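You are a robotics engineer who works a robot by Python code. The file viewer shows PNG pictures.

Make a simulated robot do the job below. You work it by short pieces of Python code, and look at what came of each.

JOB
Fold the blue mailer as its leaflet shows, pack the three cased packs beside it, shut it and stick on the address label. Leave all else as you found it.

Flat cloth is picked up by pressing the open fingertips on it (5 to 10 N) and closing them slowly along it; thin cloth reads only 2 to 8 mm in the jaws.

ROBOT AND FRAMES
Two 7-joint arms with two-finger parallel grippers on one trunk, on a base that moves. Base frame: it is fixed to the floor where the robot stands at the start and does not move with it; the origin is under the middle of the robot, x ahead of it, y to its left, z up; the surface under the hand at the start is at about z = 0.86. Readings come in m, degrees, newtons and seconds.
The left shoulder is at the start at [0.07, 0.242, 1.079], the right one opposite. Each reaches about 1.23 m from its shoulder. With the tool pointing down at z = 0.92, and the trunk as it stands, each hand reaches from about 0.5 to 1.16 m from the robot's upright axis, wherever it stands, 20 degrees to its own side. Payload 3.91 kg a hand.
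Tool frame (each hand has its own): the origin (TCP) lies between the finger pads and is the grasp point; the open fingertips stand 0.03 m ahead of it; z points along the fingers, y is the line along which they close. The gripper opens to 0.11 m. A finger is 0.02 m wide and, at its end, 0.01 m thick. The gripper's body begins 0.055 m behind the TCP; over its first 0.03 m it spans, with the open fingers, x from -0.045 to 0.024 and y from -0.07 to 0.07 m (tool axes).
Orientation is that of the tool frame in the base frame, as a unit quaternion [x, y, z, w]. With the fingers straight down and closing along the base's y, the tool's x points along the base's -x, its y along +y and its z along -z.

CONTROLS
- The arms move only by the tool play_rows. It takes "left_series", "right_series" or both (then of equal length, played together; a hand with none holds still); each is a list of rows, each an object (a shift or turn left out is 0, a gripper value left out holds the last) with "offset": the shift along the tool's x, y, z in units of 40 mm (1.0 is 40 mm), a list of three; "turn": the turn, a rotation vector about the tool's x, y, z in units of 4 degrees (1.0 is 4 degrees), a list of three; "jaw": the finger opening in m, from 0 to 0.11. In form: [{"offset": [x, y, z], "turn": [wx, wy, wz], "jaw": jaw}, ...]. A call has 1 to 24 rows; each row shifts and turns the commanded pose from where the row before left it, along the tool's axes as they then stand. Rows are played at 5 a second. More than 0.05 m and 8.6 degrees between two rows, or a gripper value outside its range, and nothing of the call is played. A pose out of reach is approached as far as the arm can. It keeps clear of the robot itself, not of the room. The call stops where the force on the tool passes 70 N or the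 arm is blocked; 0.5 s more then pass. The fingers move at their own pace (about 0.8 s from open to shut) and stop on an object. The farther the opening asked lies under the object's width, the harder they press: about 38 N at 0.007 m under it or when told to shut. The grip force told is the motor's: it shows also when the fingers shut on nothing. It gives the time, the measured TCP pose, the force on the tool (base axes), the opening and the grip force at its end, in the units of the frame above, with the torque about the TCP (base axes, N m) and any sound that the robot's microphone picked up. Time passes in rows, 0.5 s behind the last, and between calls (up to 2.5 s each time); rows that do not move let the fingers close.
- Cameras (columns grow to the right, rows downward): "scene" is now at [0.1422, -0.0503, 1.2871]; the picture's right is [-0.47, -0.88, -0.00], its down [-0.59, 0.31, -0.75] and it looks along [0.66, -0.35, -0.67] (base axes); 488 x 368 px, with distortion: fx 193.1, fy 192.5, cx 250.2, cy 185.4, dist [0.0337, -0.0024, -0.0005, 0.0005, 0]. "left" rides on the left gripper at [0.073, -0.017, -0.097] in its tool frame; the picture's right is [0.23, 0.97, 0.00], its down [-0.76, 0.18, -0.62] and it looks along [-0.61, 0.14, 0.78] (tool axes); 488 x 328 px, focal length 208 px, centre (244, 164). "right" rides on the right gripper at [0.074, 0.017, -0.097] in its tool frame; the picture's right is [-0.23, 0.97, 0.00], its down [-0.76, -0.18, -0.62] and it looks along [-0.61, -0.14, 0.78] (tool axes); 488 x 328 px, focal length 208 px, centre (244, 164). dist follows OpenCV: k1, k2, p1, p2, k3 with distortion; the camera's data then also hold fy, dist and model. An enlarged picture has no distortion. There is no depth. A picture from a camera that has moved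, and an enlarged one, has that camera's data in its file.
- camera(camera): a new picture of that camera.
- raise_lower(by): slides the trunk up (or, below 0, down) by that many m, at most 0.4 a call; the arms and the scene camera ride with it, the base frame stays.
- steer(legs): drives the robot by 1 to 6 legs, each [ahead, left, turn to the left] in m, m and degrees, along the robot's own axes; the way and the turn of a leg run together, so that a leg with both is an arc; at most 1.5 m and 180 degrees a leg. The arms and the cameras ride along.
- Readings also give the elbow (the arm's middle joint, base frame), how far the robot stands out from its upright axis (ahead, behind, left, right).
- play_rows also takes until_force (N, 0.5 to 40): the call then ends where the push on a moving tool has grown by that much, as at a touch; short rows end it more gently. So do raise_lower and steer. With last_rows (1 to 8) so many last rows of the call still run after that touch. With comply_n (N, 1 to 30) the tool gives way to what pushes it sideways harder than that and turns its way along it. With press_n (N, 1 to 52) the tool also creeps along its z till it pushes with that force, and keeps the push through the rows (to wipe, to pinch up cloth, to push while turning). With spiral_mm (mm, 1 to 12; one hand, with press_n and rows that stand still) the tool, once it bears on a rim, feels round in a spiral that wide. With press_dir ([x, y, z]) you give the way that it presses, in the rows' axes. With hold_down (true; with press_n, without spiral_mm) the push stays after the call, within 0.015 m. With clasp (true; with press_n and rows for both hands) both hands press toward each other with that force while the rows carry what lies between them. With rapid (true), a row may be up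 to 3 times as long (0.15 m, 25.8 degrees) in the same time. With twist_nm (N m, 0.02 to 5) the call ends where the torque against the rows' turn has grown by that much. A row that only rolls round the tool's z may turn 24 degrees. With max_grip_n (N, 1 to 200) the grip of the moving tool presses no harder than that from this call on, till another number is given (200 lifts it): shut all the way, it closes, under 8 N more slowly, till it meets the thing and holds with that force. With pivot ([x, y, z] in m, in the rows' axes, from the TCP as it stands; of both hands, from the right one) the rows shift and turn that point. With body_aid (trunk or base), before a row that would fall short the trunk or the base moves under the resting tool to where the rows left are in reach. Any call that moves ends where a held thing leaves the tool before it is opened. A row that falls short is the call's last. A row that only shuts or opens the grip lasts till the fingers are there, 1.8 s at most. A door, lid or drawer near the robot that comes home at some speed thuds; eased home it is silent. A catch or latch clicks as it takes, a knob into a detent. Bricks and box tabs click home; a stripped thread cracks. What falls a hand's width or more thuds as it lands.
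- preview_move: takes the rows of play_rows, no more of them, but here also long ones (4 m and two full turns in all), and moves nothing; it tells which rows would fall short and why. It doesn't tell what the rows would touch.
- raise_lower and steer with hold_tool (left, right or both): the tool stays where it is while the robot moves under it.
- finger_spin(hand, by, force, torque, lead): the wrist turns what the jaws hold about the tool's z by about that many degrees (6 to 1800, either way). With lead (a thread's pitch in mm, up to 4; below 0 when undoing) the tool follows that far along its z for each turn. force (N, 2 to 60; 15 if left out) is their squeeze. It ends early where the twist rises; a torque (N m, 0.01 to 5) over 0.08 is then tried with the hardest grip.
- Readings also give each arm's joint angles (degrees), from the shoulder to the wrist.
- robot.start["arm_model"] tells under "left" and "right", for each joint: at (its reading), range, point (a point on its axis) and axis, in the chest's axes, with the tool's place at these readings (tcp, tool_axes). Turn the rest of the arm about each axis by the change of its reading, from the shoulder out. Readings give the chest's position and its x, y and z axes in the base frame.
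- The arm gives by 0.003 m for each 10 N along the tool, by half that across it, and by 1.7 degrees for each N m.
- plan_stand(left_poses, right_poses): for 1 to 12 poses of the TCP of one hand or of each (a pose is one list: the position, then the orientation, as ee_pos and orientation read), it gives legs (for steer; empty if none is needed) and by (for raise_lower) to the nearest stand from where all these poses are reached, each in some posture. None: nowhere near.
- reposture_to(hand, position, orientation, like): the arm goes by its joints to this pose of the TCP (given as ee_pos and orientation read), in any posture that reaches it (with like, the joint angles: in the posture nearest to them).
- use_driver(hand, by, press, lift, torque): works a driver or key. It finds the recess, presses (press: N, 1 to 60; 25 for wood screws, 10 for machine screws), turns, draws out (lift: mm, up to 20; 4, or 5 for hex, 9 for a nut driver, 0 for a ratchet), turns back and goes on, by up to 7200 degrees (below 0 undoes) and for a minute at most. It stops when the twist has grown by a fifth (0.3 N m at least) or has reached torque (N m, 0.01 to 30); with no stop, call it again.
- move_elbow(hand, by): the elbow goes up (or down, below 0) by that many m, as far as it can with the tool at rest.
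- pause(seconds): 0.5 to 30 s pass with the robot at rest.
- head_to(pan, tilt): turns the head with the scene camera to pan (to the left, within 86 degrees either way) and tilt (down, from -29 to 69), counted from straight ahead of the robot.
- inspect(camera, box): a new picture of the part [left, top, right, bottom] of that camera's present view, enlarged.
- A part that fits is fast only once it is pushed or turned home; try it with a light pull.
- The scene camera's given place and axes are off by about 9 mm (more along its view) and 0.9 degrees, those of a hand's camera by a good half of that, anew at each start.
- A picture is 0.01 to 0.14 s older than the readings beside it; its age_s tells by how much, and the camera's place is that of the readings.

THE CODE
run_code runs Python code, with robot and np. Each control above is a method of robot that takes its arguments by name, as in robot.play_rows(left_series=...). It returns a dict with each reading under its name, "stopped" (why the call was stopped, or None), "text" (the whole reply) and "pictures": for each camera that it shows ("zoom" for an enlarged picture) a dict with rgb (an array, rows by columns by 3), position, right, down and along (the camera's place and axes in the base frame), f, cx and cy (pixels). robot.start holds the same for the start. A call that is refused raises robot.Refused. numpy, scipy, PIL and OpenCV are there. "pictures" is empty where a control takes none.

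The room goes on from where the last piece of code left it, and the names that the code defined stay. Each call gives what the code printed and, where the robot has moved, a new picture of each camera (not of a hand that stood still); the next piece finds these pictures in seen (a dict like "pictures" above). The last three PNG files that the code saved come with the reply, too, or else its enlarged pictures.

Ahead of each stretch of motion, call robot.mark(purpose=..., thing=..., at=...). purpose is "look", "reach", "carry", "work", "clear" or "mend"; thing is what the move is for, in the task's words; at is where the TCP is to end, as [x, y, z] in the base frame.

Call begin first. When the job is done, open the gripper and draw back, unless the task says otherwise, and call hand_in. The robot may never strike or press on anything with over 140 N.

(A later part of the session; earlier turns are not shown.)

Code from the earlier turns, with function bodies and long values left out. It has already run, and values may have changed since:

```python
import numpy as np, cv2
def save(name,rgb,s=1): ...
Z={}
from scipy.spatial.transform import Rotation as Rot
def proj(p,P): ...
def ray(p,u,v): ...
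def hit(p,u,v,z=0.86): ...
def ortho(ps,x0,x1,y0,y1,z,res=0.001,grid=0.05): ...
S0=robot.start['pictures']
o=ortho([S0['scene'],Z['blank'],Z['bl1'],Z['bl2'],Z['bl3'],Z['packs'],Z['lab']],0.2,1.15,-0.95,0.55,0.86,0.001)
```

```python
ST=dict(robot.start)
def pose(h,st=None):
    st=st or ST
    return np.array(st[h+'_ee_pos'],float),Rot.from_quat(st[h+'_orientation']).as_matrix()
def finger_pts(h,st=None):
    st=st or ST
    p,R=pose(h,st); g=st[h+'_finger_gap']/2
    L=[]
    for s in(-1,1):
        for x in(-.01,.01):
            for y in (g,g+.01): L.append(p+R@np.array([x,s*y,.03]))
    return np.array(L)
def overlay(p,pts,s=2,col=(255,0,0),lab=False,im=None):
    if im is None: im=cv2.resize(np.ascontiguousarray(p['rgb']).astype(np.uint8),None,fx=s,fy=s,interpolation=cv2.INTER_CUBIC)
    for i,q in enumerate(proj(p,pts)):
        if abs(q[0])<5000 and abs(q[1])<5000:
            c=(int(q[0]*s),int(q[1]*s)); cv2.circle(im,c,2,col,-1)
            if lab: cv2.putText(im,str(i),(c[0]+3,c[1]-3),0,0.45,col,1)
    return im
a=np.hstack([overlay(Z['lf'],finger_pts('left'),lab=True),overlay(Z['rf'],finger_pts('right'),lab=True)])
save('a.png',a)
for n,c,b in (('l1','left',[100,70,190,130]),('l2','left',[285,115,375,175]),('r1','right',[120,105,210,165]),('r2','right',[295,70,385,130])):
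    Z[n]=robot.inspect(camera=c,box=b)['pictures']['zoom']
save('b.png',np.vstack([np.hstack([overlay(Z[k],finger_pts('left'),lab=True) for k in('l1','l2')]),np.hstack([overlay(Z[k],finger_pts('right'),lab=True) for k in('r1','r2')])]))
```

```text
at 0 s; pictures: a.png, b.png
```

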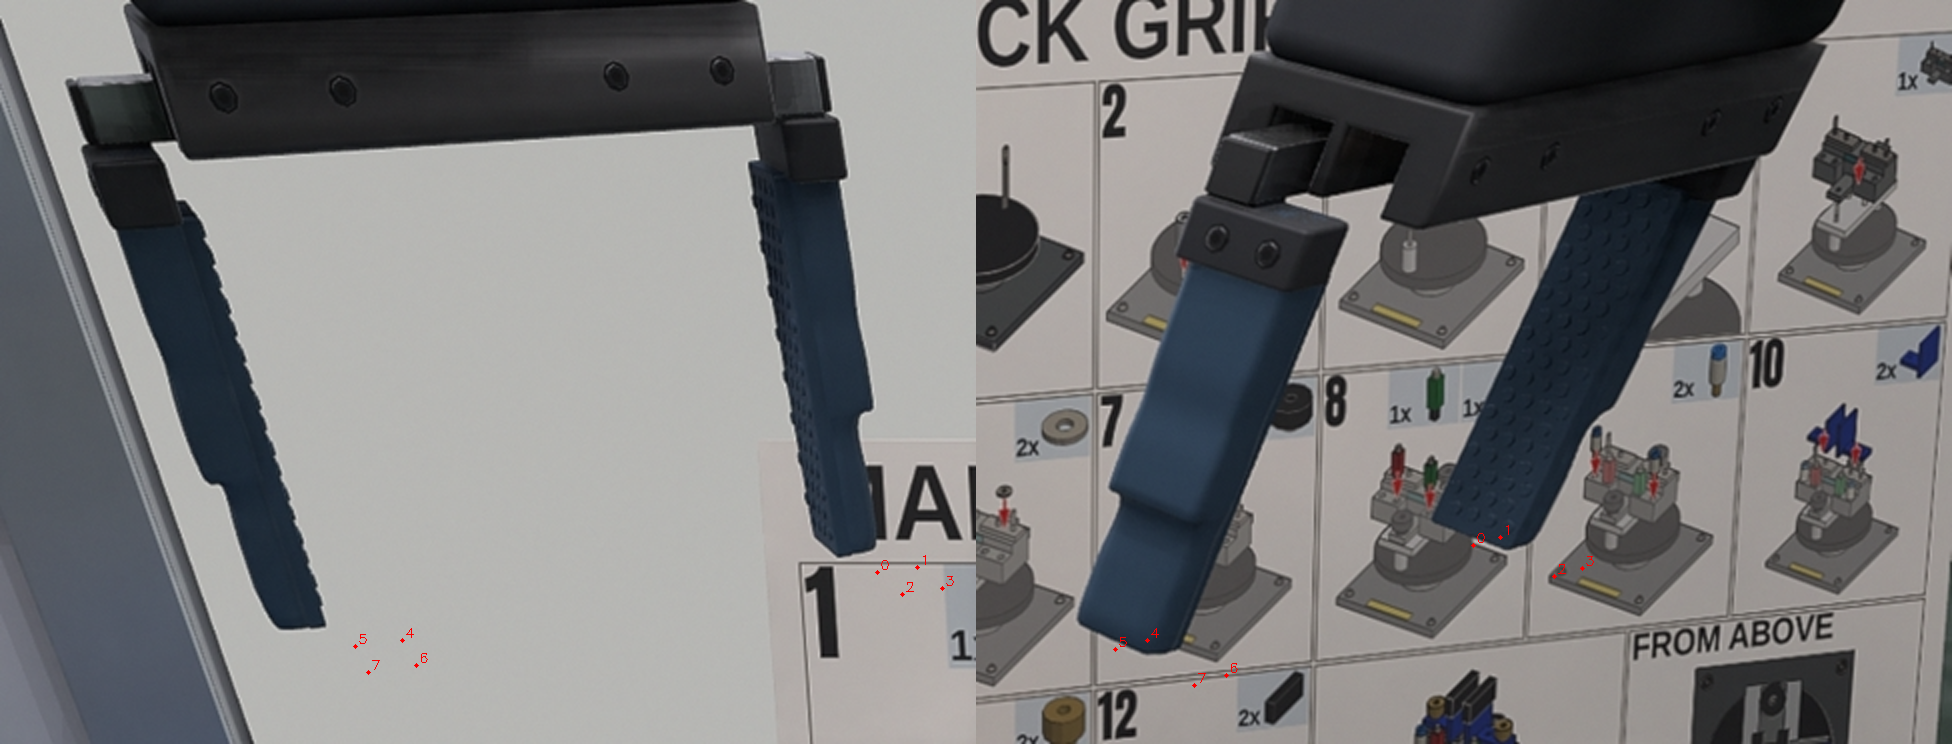

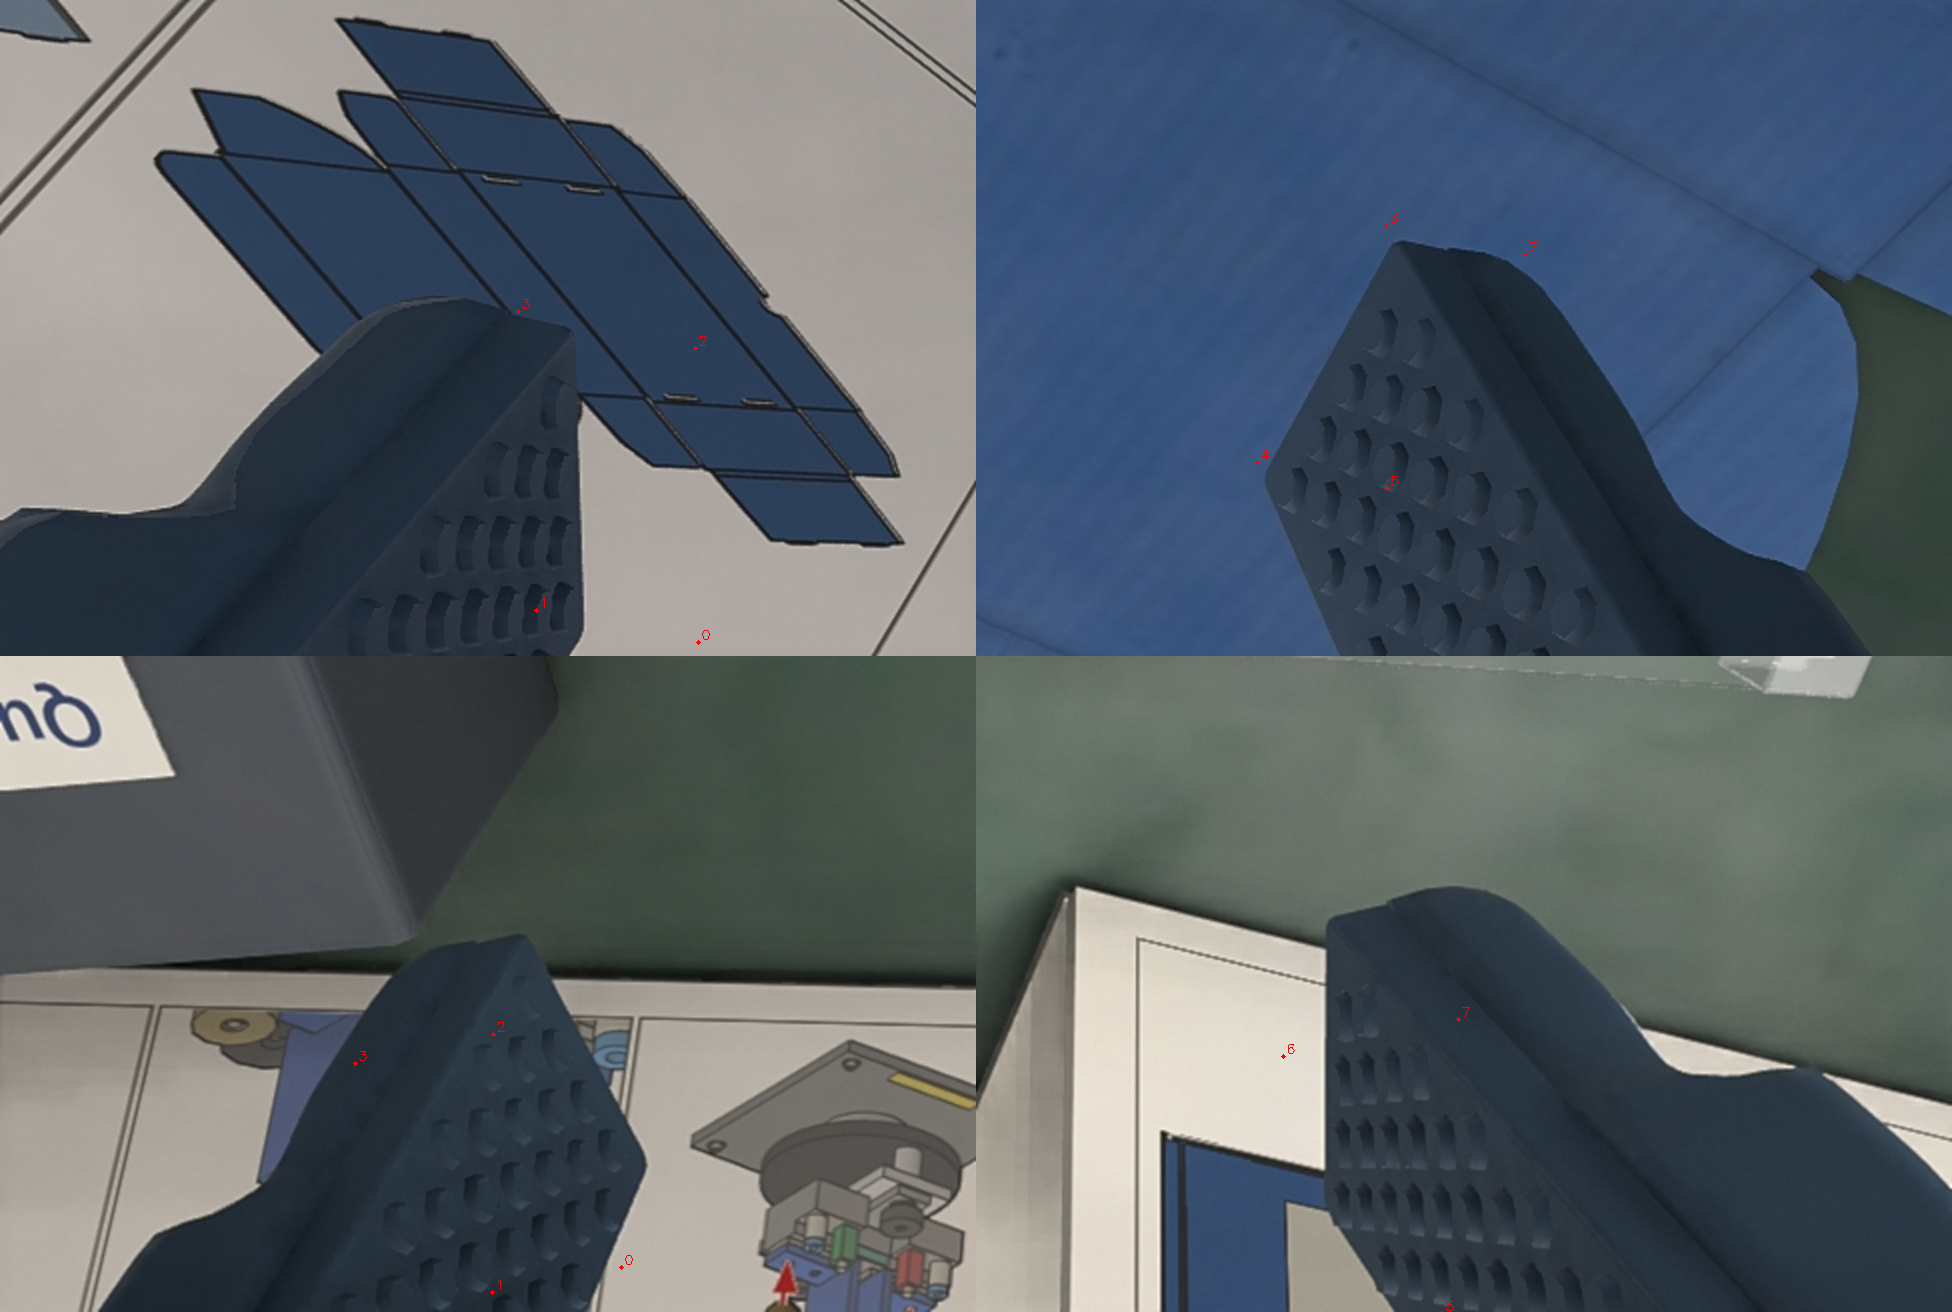

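```python
for n,c,b in (('lA','left',[370,20,488,140]),('lB','left',[240,0,360,90]),('lC','left',[205,70,330,205]),('rA','right',[10,0,190,140]),('rB','right',[170,0,330,100]),('rC','right',[290,0,488,130])):
    Z[n]=robot.inspect(camera=c,box=b)['pictures']['zoom']
for n,b in dict(sA=[30,175,110,250],sB=[140,165,225,230],sC=[65,135,150,200],p1=[245,170,320,230],p2=[290,160,365,220],p3=[335,155,410,215]).items():
    Z[n]=robot.inspect(camera='scene',box=b)['pictures']['zoom']
def up(p,s=2): return cv2.resize(np.ascontiguousarray(p['rgb']).astype(np.uint8),None,fx=s,fy=s,interpolation=cv2.INTER_CUBIC)
def quad(ks): return np.vstack([np.hstack([up(Z[k]) for k in ks[:2]]),np.hstack([up(Z[k]) for k in ks[2:]])])
save('a.png',quad(['lA','lB','lC','rA'])); save('b.png',quad(['sA','sB','sC','lab']))
```

```text
at 0 s; pictures: a.png, b.png
```

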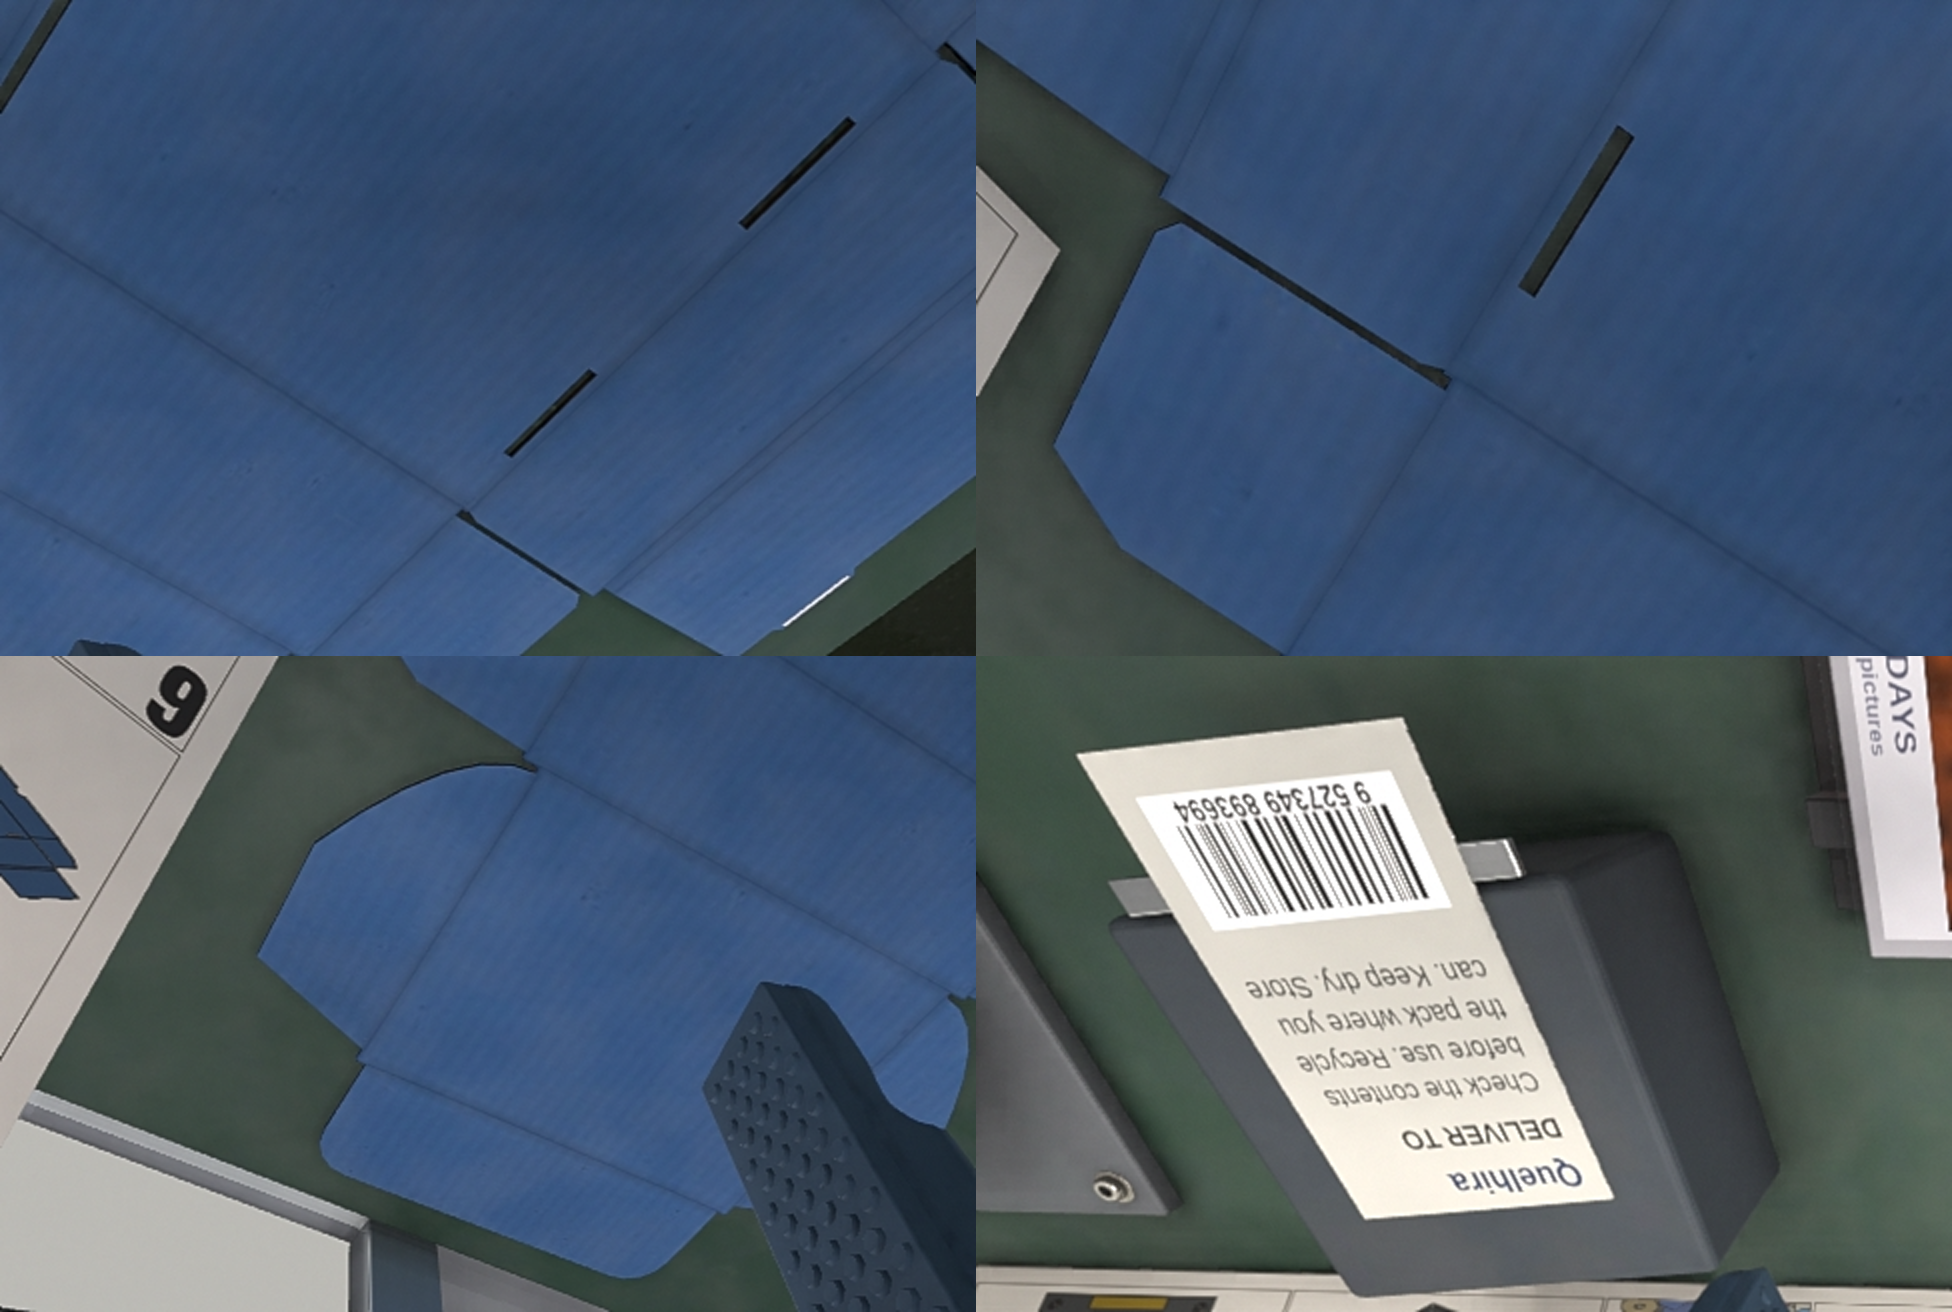

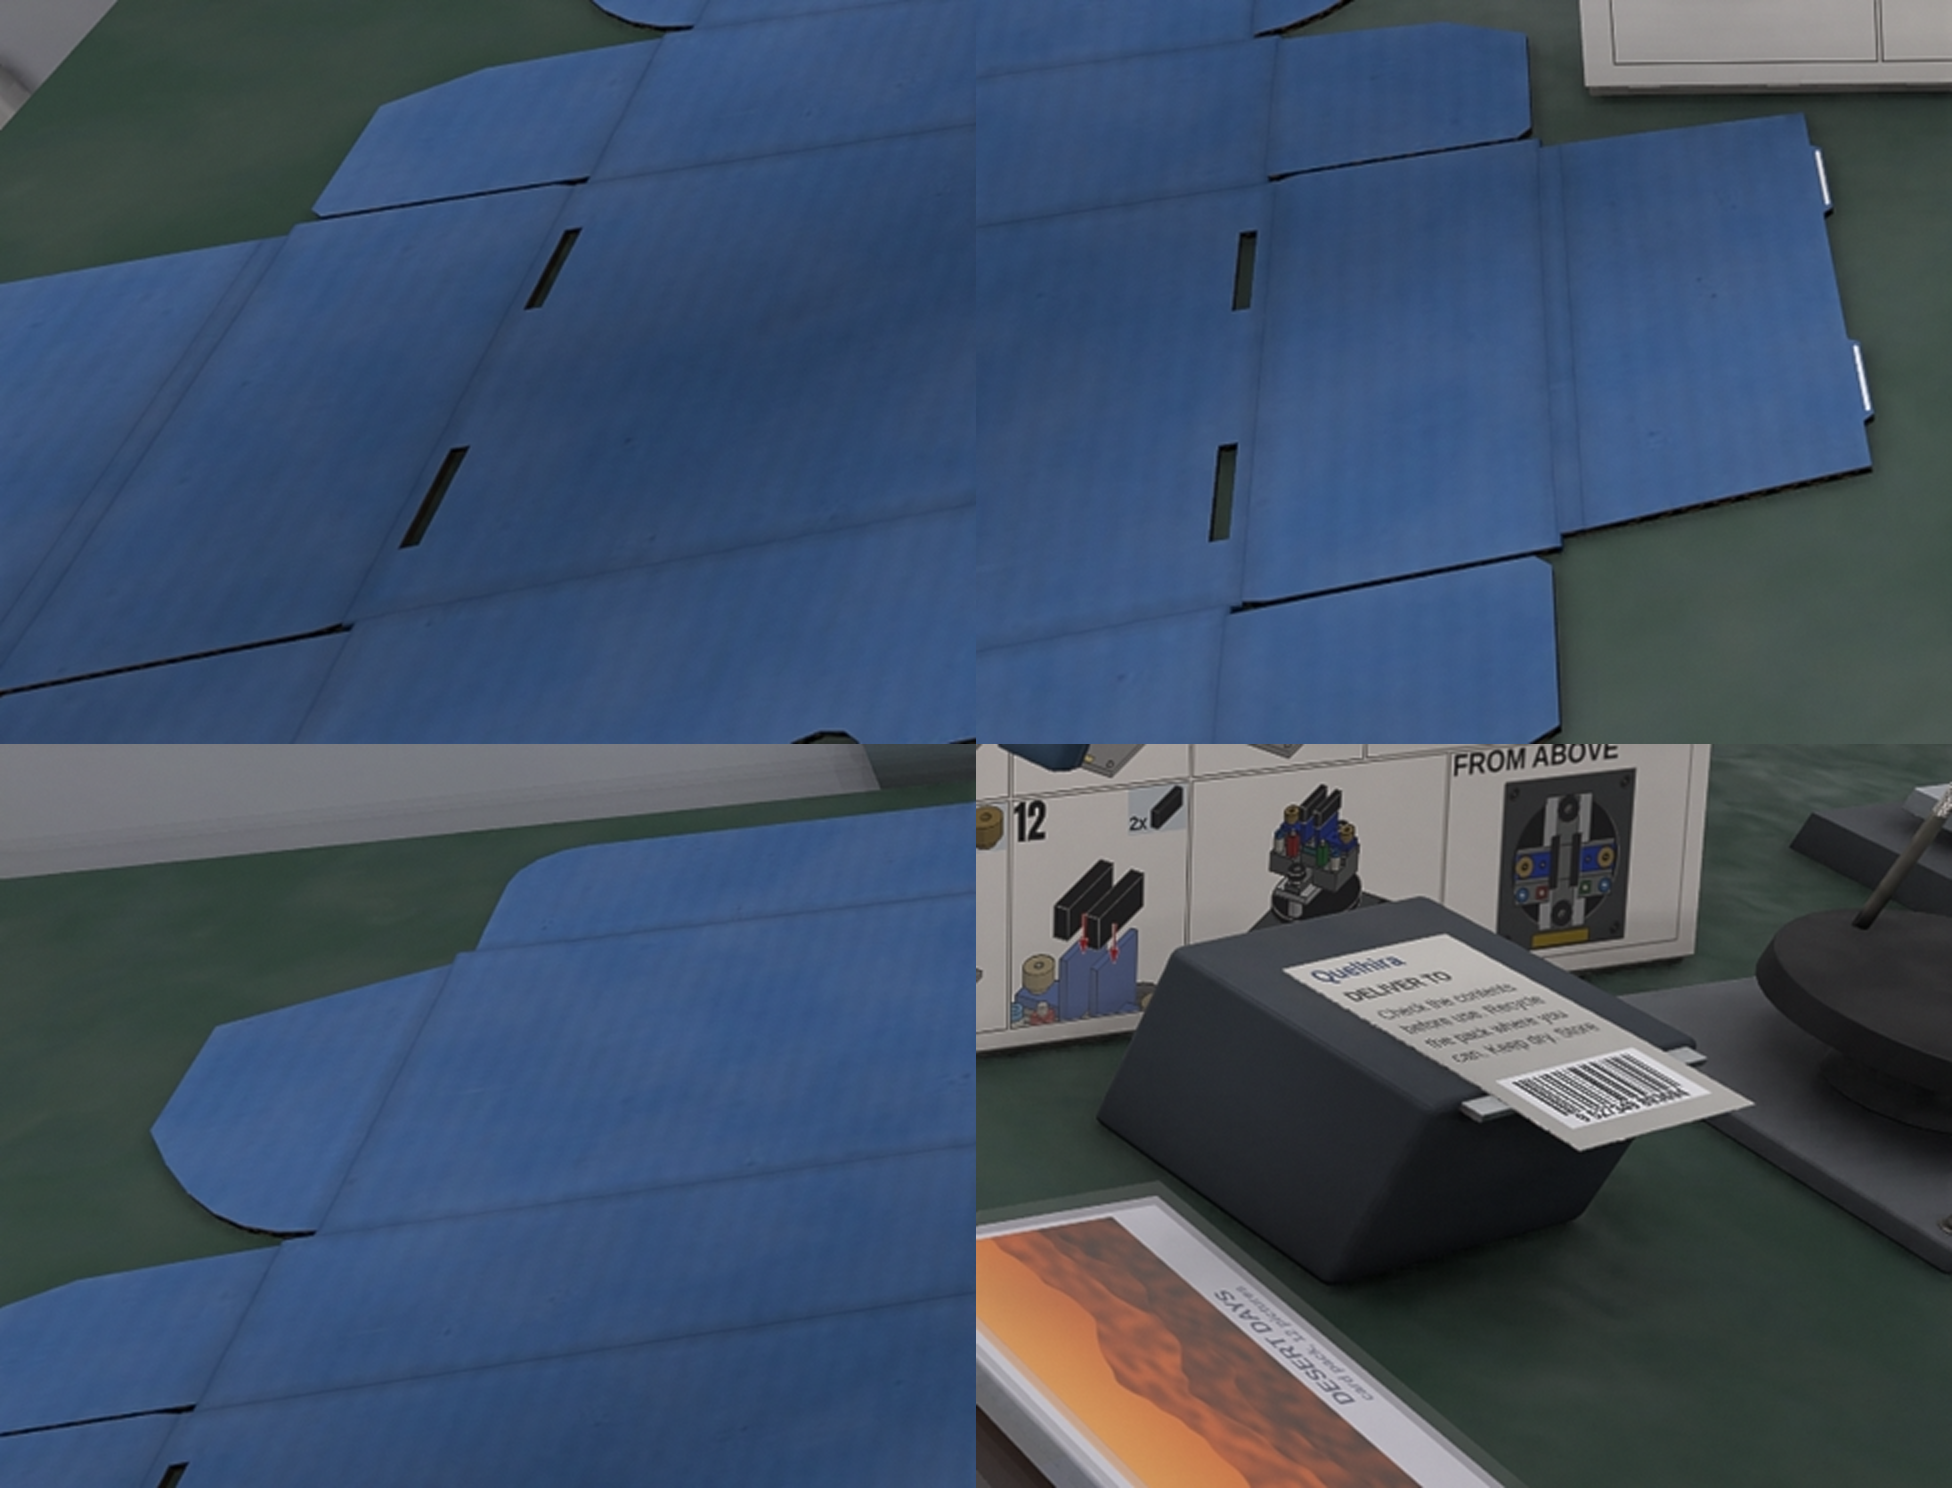

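```python
from scipy.optimize import least_squares
CAL={'scene':np.zeros(6),'left':np.zeros(6),'right':np.zeros(6)}
def corr(p,cam,c=None):
    c=CAL[cam] if c is None else c
    B=np.stack([p['right'],p['down'],p['along']],1)
    U,_,Vt=np.linalg.svd(B); B=U@Vt
    q=dict(p); q['position']=p['position']+B@c[:3]
    B2=B@Rot.from_rotvec(c[3:]).as_matrix()
    q['right'],q['down'],q['along']=B2.T
    return q
OBS=[] # (pic, cam, name, u, v, sigma)
TOBS=[] # (pic, cam, (p,R) of hand, toolpoint or name, u,v)
def add(p,cam,off,s,d):
    for n,(u,v) in d.items(): OBS.append((p,cam,n,(u-off[0])/s,(v-off[1])/s))
add(Z['sA'],'scene',(0,0),2,dict(LBfo=(567,229),LBfi=(582,227),LBno=(524,309),LBni=(540,307),LFfo=(453,448),LFfi=(470,446),LFno=(399,548),LFni=(417,545),LWb=(297,224)))
add(Z['lA'],'left',(0,0),2,dict(LBfi=(505,452),LBfo=(512,458),LBni=(589,370),LBno=(597,375),LFfi=(739,224),LFfo=(746,230),LFni=(848,117),LFno=(856,123),LWb=(594,597)))
add(Z['sB'],'scene',(976,0),2,dict(RBfi=(1240,232),RBfo=(1256,231),RBni=(1232,310),RBno=(1250,308),RWb=(1539,139),REo=(1526,33),REk=(1447,22),xleaf=(1586,87),RFfi=(1219,445),RFfo=(1238,443),RFni=(1209,542),RFno=(1229,540),RIb=(1804,113),RIf=(1871,466)))
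add(Z['lB'],'left',(976,0),2,dict(RBfo=(1519,286),RBfi=(1534,297),RBno=(1618,126),RBni=(1634,138),RWb=(1160,196),REo=(1054,445),REk=(1120,548),xleaf=(1060,249)))
add(Z['e3'],'scene',(0,669.6),1.8,dict(RG1=(683,815),RG2=(683,905),RLf=(505,798)))
add(Z['lC'],'left',(0,656),2,dict(RG1=(258,956),RG2=(315,843),RLf=(357,1057)))
add(Z['lab'],'scene',(976,744),2,dict(xTL=(1283,968),xTR=(1450,934),xBL=(1580,1151),xBR=(1755,1105)))
add(Z['rA'],'right',(976,656),2,dict(xTL=(1614,1198),xTR=(1365,1219),xBL=(1403,717),xBR=(1077,754)))
g=0.055
TP={0:[-.01,-g,.03],2:[.01,-g,.03],4:[-.01,g,.03],6:[.01,g,.03]}
def addt(p,cam,hp,off,s,d):
    for n,(u,v) in d.items(): TOBS.append((p,cam,hp,n,(u-off[0])/s,(v-off[1])/s))
PL,PR=pose('left'),pose('right')
addt(Z['l1'],'left',PL,(0,0),2,{2:(575,328),0:(584,640)}); addt(Z['l2'],'left',PL,(976,0),2,{6:(1399,238),4:(1263,481)})
addt(Z['r1'],'right',PR,(0,656),2,{2:(525,932),0:(649,1165)}); addt(Z['r2'],'right',PR,(976,656),2,{6:(1327,916),4:(1325,1206)})
addt(Z['lf'],'scene',PL,(0,0),2,{6:(326,627),2:(838,557),0:(812,536),'s1':(224,97),'s2':(343,90),'s3':(616,76),'s4':(722,71)})
addt(Z['rf'],'scene',PR,(976,0),2,{0:(1431,521),2:(1510,550),'s1':(1480,170),'s2':(1550,156),'s3':(1711,122),'s4':(1773,109)})
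addt(S0['left'],'left',PL,(0,0),1,{'s4':(50.5,220.5),'s3':(152.5,232.5),'s2':(353,256.5),'s1':(419.5,264.5)})
addt(S0['right'],'right',PR,(0,0),1,{'s4':(94,233),'s3':(151.5,224.5),'s2':(318,198.5),'s1':(401,185.5)})
def BA(zb_prior=(0.863,0.01),verbose=True):
    names=sorted({o[2] for o in OBS}); 
    x0=[CAL['scene'],CAL['left'],CAL['right'],[zb_prior[0]],[0.015,-0.06,0.045,0.028,0,0,0]]
    for n in names:
        o=[o for o in OBS if o[2]==n][0]; x0.append(hit(corr(o[0],o[1]),o[3],o[4],0.87))
    x0=np.concatenate(x0)
    def un(x):
        C=dict(scene=x[:6],left=x[6:12],right=x[12:18]); zb=x[18]; s=x[19:26]
        return C,zb,s,{n:x[26+3*i:29+3*i] for i,n in enumerate(names)}
    def res(x):
        C,zb,s,P=un(x); r=[]; cache={}
        def cp(p,cam):
            if id(p) not in cache: cache[id(p)]=corr(p,cam,C[cam])
            return cache[id(p)]
        for p,cam,n,u,v in OBS: r+=list((proj(cp(p,cam),P[n])-[u,v])/max(0.7,p['f']*0.0008))
        T=dict(s1=[s[0],s[2],s[1]],s2=[s[0],s[3],s[1]],s3=[s[0],-s[3],s[1]],s4=[s[0],-s[2],s[1]])
        for k,v_ in TP.items(): T[k]=np.array(v_)+[np.sign(v_[0])*s[4],np.sign(v_[1])*s[5],s[6]]
        for p,cam,hp,n,u,v in TOBS:
            X=hp[0]+hp[1]@np.array(T[n] if not isinstance(n,tuple) else n); d=np.linalg.norm(X-p['position'])
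            r+=list((proj(cp(p,cam),X)-[u,v])/(p['f']*0.0006/d))
        for n in names:
            if n[0]!='x': r.append((P[n][2]-zb)/0.0003)
        r.append((zb-zb_prior[0])/zb_prior[1]); r+=list(s[4:]/0.0007)
        r+=list(C['scene']/np.array([.005,.005,.009,.012,.012,.012]))
        for c in('left','right'): r+=list(C[c]/np.array([.003,.003,.005,.007,.007,.007]))
        return np.array(r)
    o=least_squares(res,x0,loss='soft_l1',x_scale=0.01); C,zb,s,P=un(o.x)
    cov=np.linalg.pinv(o.jac.T@o.jac); sd=np.sqrt(np.diag(cov))
    for c in C: CAL[c]=C[c].copy()
    if verbose:
        for i,c in enumerate(C): print(c,np.round(C[c][:3]*1e3,1),np.round(np.degrees(C[c][3:]),2),'sd',np.round(sd[6*i:6*i+3]*1e3,1),np.round(np.degrees(sd[6*i+3:6*i+6]),2))
        print('zb',zb,sd[18],'s',s.round(4),'rms',np.sqrt(np.mean(o.fun**2)),'max',np.abs(o.fun).max(),np.abs(o.fun).argmax())
    return P,zb,o
P,zb,o=BA()
for n in P: print(n,P[n].round(4))
```

```text
scene [2.9 1.4 8.9] [-0.18  0.95  0.21] sd [1.8 1.1 0.9] [0.11 0.13 0.08]
left [ 1.  -1.2  8.2] [0.08 0.68 0.12] sd [0.3 0.6 0.7] [0.17 0.11 0.11]
right [-0.7  7.1 -0.9] [-0.28 -0.65  0.59] sd [0.4 0.7 0.8] [0.22 0.16 0.19]
zb 0.8625648974961626 0.0013751388056063277 s [ 0.0233 -0.064   0.0459  0.0252 -0.0002  0.0007 -0.    ] rms 0.42341117001649115 max 2.3811278786230927 208
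LBfi [0.7386 0.1797 0.8626]
LBfo [0.7399 0.1836 0.8626]
LBni [0.7073 0.1879 0.8625]
LBno [0.7082 0.1917 0.8626]
LFfi [0.6578 0.2001 0.8625]
LFfo [0.6588 0.2038 0.8625]
LFni [0.6261 0.2082 0.8625]
LFno [0.6269 0.2119 0.8626]
LWb [0.7805 0.2536 0.8626]
RBfi [ 0.684  -0.038   0.8626]
RBfo [ 0.6828 -0.0421  0.8625]
RBni [ 0.6524 -0.03    0.8626]
RBno [ 0.6512 -0.0342  0.8626]
REk [ 0.7561 -0.1135  0.8625]
REo [ 0.7377 -0.1342  0.8626]
RFfi [ 0.603  -0.0177  0.8626]
RFfo [ 0.6014 -0.022   0.8626]
RFni [ 0.5711 -0.0096  0.8626]
RFno [ 0.5694 -0.014   0.8626]
RG1 [ 0.8814 -0.1507  0.8626]
RG2 [ 0.825  -0.1364  0.8625]
RIb [ 0.6591 -0.1963  0.8626]
RIf [ 0.5172 -0.1603  0.8626]
RLf [ 0.924  -0.0966  0.8626]
RWb [ 0.6852 -0.1235  0.8625]
xBL [ 0.3452 -0.7351  0.9339]
xBR [ 0.3334 -0.8103  0.9338]
xTL [ 0.4572 -0.7522  0.9358]
xTR [ 0.4454 -0.8276  0.9355]
xleaf [ 0.6993 -0.1421  0.865 ]
at 0 s; pictures: none, as the robot has not moved
```

```python
c0=np.mean([P[k] for k in P if k[:2] in('LB','LF','RB','RF')],0)
a=np.arctan2(*((P['LBfi']-P['LFni']+P['RBfi']-P['RFni'])[[1,0]]))
b=np.arctan2(*((P['LBfi']-P['RBfi']+P['LFni']-P['RFni'])[[1,0]]))-np.pi/2
print(c0,np.degrees([a,b]))
def Rz(a): return Rot.from_euler('z',a).as_matrix()
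class Fr:
    def __init__(s,c,a): s.c=np.array([c[0],c[1],c[2]],float); s.a=a; s.R=Rz(a)
    def w(s,q): return s.c+np.asarray(q,float)@s.R.T
    def l(s,p): return (np.asarray(p,float)-s.c)@s.R
ZT=0.86
F0=Fr([c0[0],c0[1],ZT],(a+2*b)/3)
def ortho_f(ps,F,u0,u1,v0,v1,h,res=0.0005,grid=0.02):
    us=np.arange(u1,u0,-res); vs=np.arange(v1,v0,-res)
    U,V=np.meshgrid(us,vs,indexing='ij'); Pw=F.w(np.stack([U,V,np.full_like(U,h)],-1))
    out=np.zeros(U.shape+(3,),np.uint8)
    for p in ps:
        uv=proj(p,Pw).astype(np.float32)-0.5; H,W=p['rgb'].shape[:2]
        im=cv2.remap(np.ascontiguousarray(p['rgb']).astype(np.uint8),uv[...,0],uv[...,1],cv2.INTER_CUBIC)
        m=(uv[...,0]>0)&(uv[...,0]<W-1)&(uv[...,1]>0)&(uv[...,1]<H-1); out[m]=im[m]
    out=np.clip(out*1.35,0,255).astype(np.uint8)
    if grid:
        for u in np.arange(np.ceil(u0/grid)*grid,u1,grid):
            r=int(round((u1-u)/res)); cv2.putText(out,'%d'%round(u*1e3),(2,r+4),0,0.4,(255,255,0),1)
            for v in np.arange(np.ceil(v0/grid)*grid,v1,grid):
                cv2.circle(out,(int(round((v1-v)/res)),r),1,(255,255,0),-1)
        for v in np.arange(np.ceil(v0/grid)*grid,v1,grid):
            cv2.putText(out,'%d'%round(v*1e3),(int(round((v1-v)/res))-14,12),0,0.36,(255,255,0),1)
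    return out
ps=[corr(p,'scene') for p in [S0['scene']]+[Z[k] for k in('blank','bl1','bl2','bl3','sA','sB','sC','e1','e2','e3','e4','packs')]]
save('a.png',ortho_f(ps,F0,-0.24,0.46,-0.44,0.36,0.0026))
AM=robot.start['arm_model']
def fk(h,q):
    m=AM[h]; R=np.eye(3); t=np.zeros(3); pts=[]; ax=[]
    for i in range(7):
        a=np.array(m['axis'][i]); p=np.array(m['point'][i])
        pts.append(R@p+t); ax.append(R@a)
        Ri=Rot.from_rotvec(a/np.linalg.norm(a)*np.radians(q[i]-m['at'][i])).as_matrix()
        t=R@(p-Ri@p)+t; R=R@Ri
    return R@np.array(m['tcp'])+t,R@np.array(m['tool_axes']).T,np.array(pts),np.array(ax)
for h in('left','right'):
    p,R,pts,_=fk(h,ST[h+'_joint angles']); C=np.array(ST['chest axes']).T
    print(h,C@p+ST['chest position'],C@pts[3]+ST['chest position'],np.linalg.norm(pts[3]-pts[1]),np.linalg.norm(pts[5]-pts[3]))
# leaflet corners
sc=corr(Z['packs'],'scene')
print('leaflet BL',F0.l(P['xleaf']),'BR',F0.l(hit(sc,435/2,232/2,0.862)))
```

```text
[0.65492075 0.08494109 0.8625657 ] [-14.15278837 -14.13451045]
left [ 0.71819395 -0.13761046  1.16212325] [0.59823185 0.31580011 1.17500808] 0.542104500482349 0.5005191484396053
right [ 0.43136651 -0.59234719  1.10218569] [ 0.02784735 -0.78453673  1.06495087] 0.5420518149474798 0.5005933865091063
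leaflet BL [ 0.09847656 -0.20931524  0.00497966] BR [ 0.00634366 -0.62174196  0.002     ]
at 0 s; pictures: a.png
```

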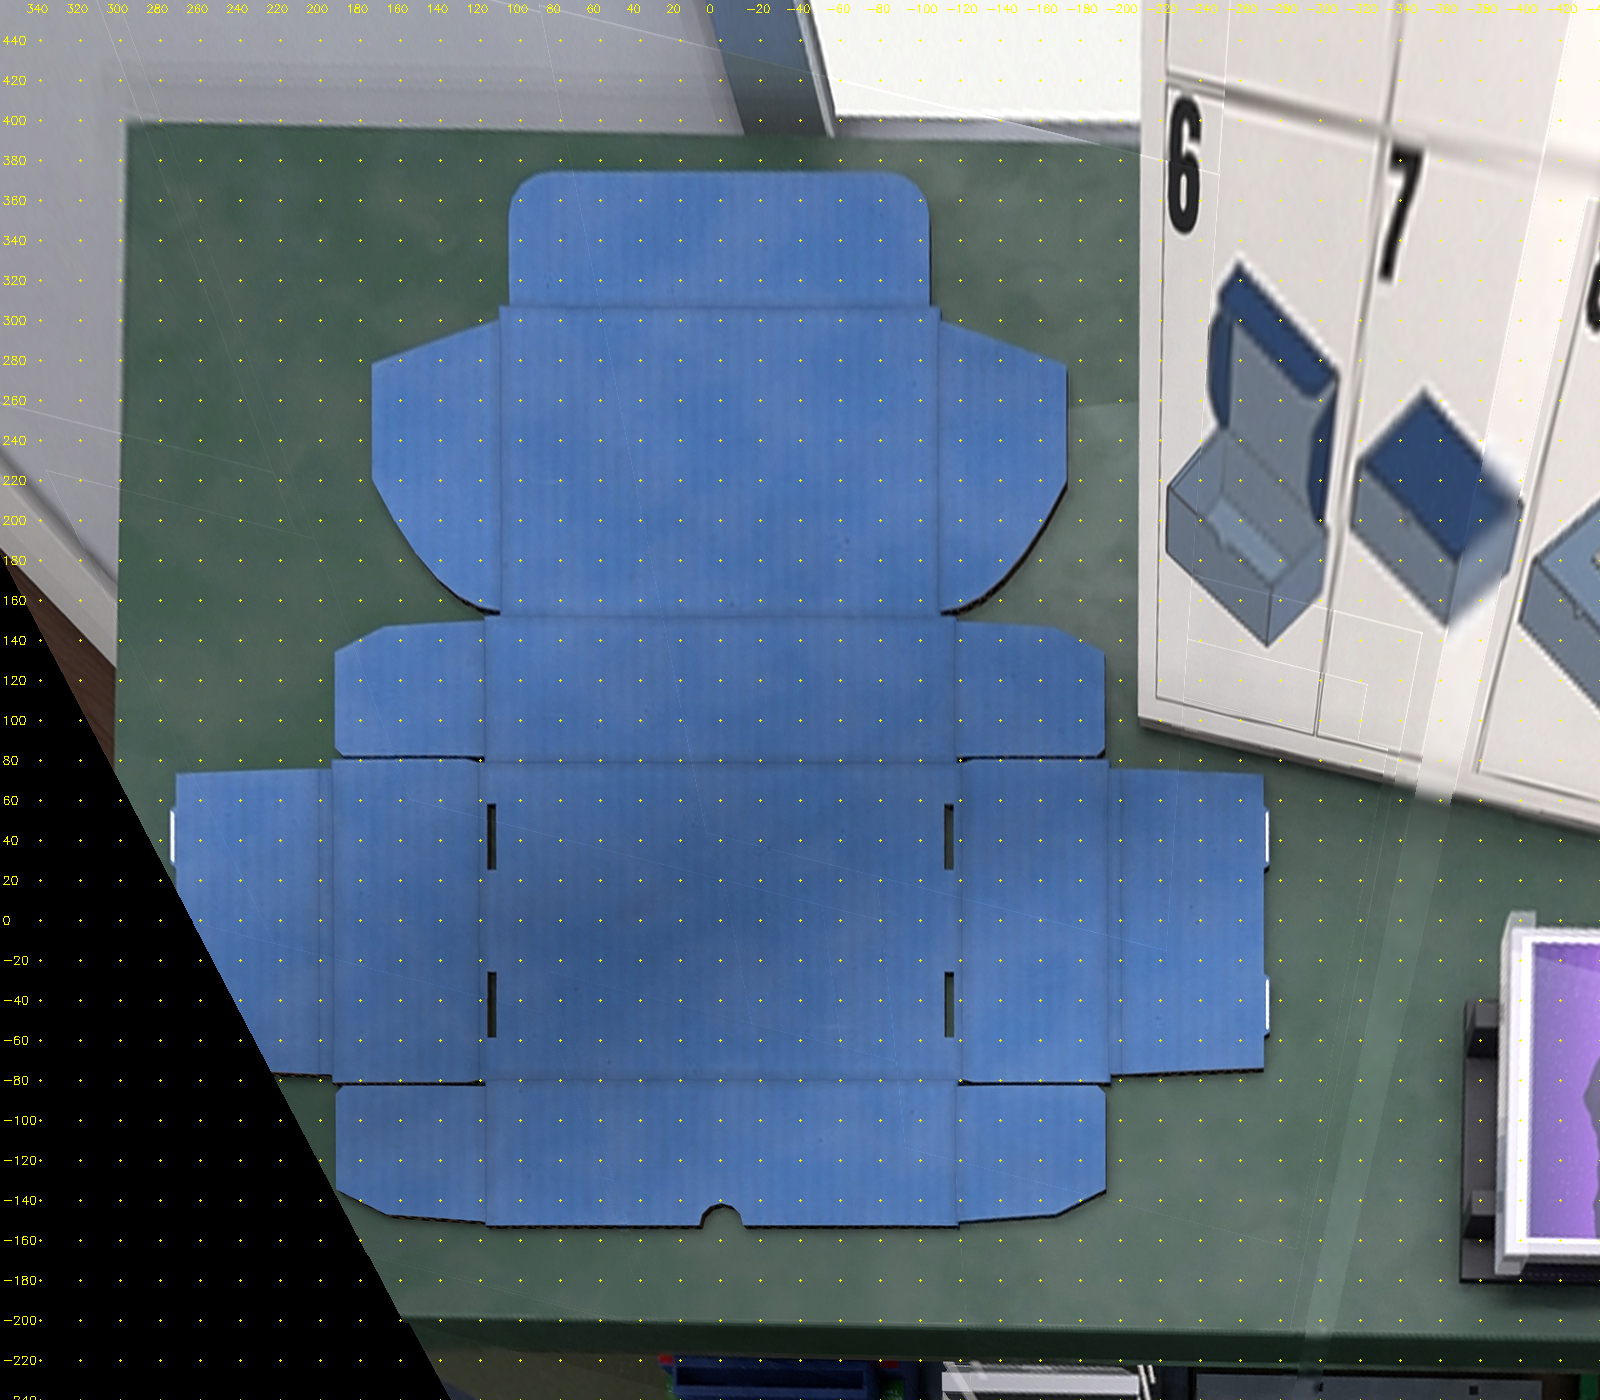

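```python
def tri(*obs):
    A=np.zeros((3,3)); b=np.zeros(3); L=[]
    for p,u,v in obs:
        d=ray(p,u,v); M=np.eye(3)-np.outer(d,d); A+=M; b+=M@p['position']; L.append((M,p['position']))
    X=np.linalg.solve(A,b); return X,[round(float(np.linalg.norm(M@(X-o))),4) for M,o in L]
X,e=tri((corr(Z['blank'],'scene'),790/2.5,83/2.5),(corr(Z['lC'],'left'),349/2,(1243-656)/2)); print('window corner',F0.l(X),e)
Z['lD']=robot.inspect(camera='left',box=[0,100,244,230])['pictures']['zoom']
Z['sD']=robot.inspect(camera='scene',box=[180,65,330,180])['pictures']['zoom']
save('a.png',np.hstack([up(Z['lD']),up(Z['sD'])[:656]]))
save('b.png',up(Z['sD']))
def ik(h,p,R,q0,w=0.0,it=200):
    m=AM[h]; lo,hi=np.array(m['range']).T; q=np.array(q0,float)
    def f(q):
        pp,RR,_,_=fk(h,q); return np.r_[(pp-p)*10,Rot.from_matrix(RR@R.T).as_rotvec(),1e-4*(q-q0)]
    o=least_squares(f,np.clip(q,lo+1.1,hi-1.1),bounds=(lo+1,hi-1),max_nfev=it)
    return o.x,np.linalg.norm(o.fun[:6])
def Rdown(yaw=0,tilt=0,tdir=0):
    # fingers down; yaw (deg) about vertical from 'camera toward robot'; then hand body leans by tilt toward azimuth tdir
    R=Rz(np.radians(yaw))@np.diag([-1.,1,-1]); t=np.radians(tdir)
    return Rot.from_rotvec(np.radians(tilt)*np.array([-np.sin(t),np.cos(t),0])).as_matrix()@R
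for dz in (0,0.15,0.3):
    print('dz',dz)
    for nm,h,p,R in (('front','left',[0.47,0.05,0.89],Rdown(0,45,180)),('tuck','left',[1.03,0.0,0.89],Rdown(90)),('tuck-','left',[1.03,0.0,0.89],Rdown(-90)),('top','left',[0.62,0.0,1.15],Rdown(90)),('side','left',[0.64,0.28,0.89],Rdown(0,45,90)),('hold','right',[0.64,-0.06,0.89],Rdown(0,25,-90)),('holdL','left',[0.64,0.06,0.89],Rdown(0,0,0))):
        q,e=ik(h,np.array(p)-[0.008,-0.007,1.0788+dz],R,ST[h+'_joint angles']); pts=fk(h,q)[2]+[0.008,-0.007,1.0788+dz]
        print(nm,q.round(0),round(e,3),'elbow',pts[3].round(2))
```

```text
window corner [ 0.42592888 -0.05399161 -0.00758311] [0.0001, 0.0001]
dz 0
front [  90.   27.  -96.  143. -118.  114.  -63.] 0.373 elbow [0.57 0.45 1.08]
tuck [ 87.   7. -82.  45. -97.  93. -53.] 0.0 elbow [0.61 0.27 1.06]
tuck- [ 117.    4. -146.   77.  -93.   31. -171.] 0.776 elbow [0.56 0.26 1.3 ]
top [106.  30. -79. 110. -70. 102.  -6.] 0.0 elbow [0.54 0.48 1.22]
side [  66.   72.  -69.  118.  -63.   62. -143.] 0.0 elbow [0.26 0.74 1.01]
hold [-65. 139.  57. 121. 110. -44.  67.] 0.0 elbow [ 0.47 -0.57  1.25]
holdL [  81.   38.  -80.  118.  -94.   98. -100.] 0.0 elbow [0.52 0.54 1.02]
dz 0.15
front [  77.   30. -113.  143. -157.  107.  -64.] 0.115 elbow [0.54 0.48 1.11]
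tuck [  79.    6.  -85.   41. -100.   85.  -55.] 0.0 elbow [0.6  0.26 1.13]
tuck- [ 106.    4. -146.   71.  -99.   29. -171.] 0.697 elbow [0.6  0.25 1.35]
top [ 91.  31. -78. 117. -84. 101.  -4.] 0.0 elbow [0.55 0.49 1.24]
side [  56.   69.  -73.  114.  -68.   53. -152.] 0.0 elbow [0.26 0.73 1.11]
hold [-65. 146.  38. 121. 100. -16.  70.] 0.28 elbow [ 0.5  -0.53  1.4 ]
holdL [  73.   38.  -88.  116. -105.   89. -102.] 0.0 elbow [0.5  0.54 1.1 ]
dz 0.3
front [  89.   11. -146.  133. -163.   90.  -32.] 0.009 elbow [0.6  0.32 1.35]
tuck [  72.   -2.  -87.   23. -101.   75.  -64.] 0.0 elbow [0.58 0.18 1.22]
tuck- [  93.    2. -146.   61. -105.   26. -171.] 0.662 elbow [0.61 0.24 1.38]
top [  74.   31.  -77.  118. -100.  100.   -5.] 0.0 elbow [0.54 0.49 1.26]
side [  44.   63.  -72.  105.  -72.   48. -161.] 0.0 elbow [0.27 0.71 1.19]
hold [-65. 146.  26. 122.  62.  -5. 102.] 1.343 elbow [ 0.5  -0.53  1.55]
holdL [  66.   36.  -95.  109. -115.   79. -104.] 0.0 elbow [0.49 0.53 1.19]
at 0 s; pictures: a.png, b.png
```

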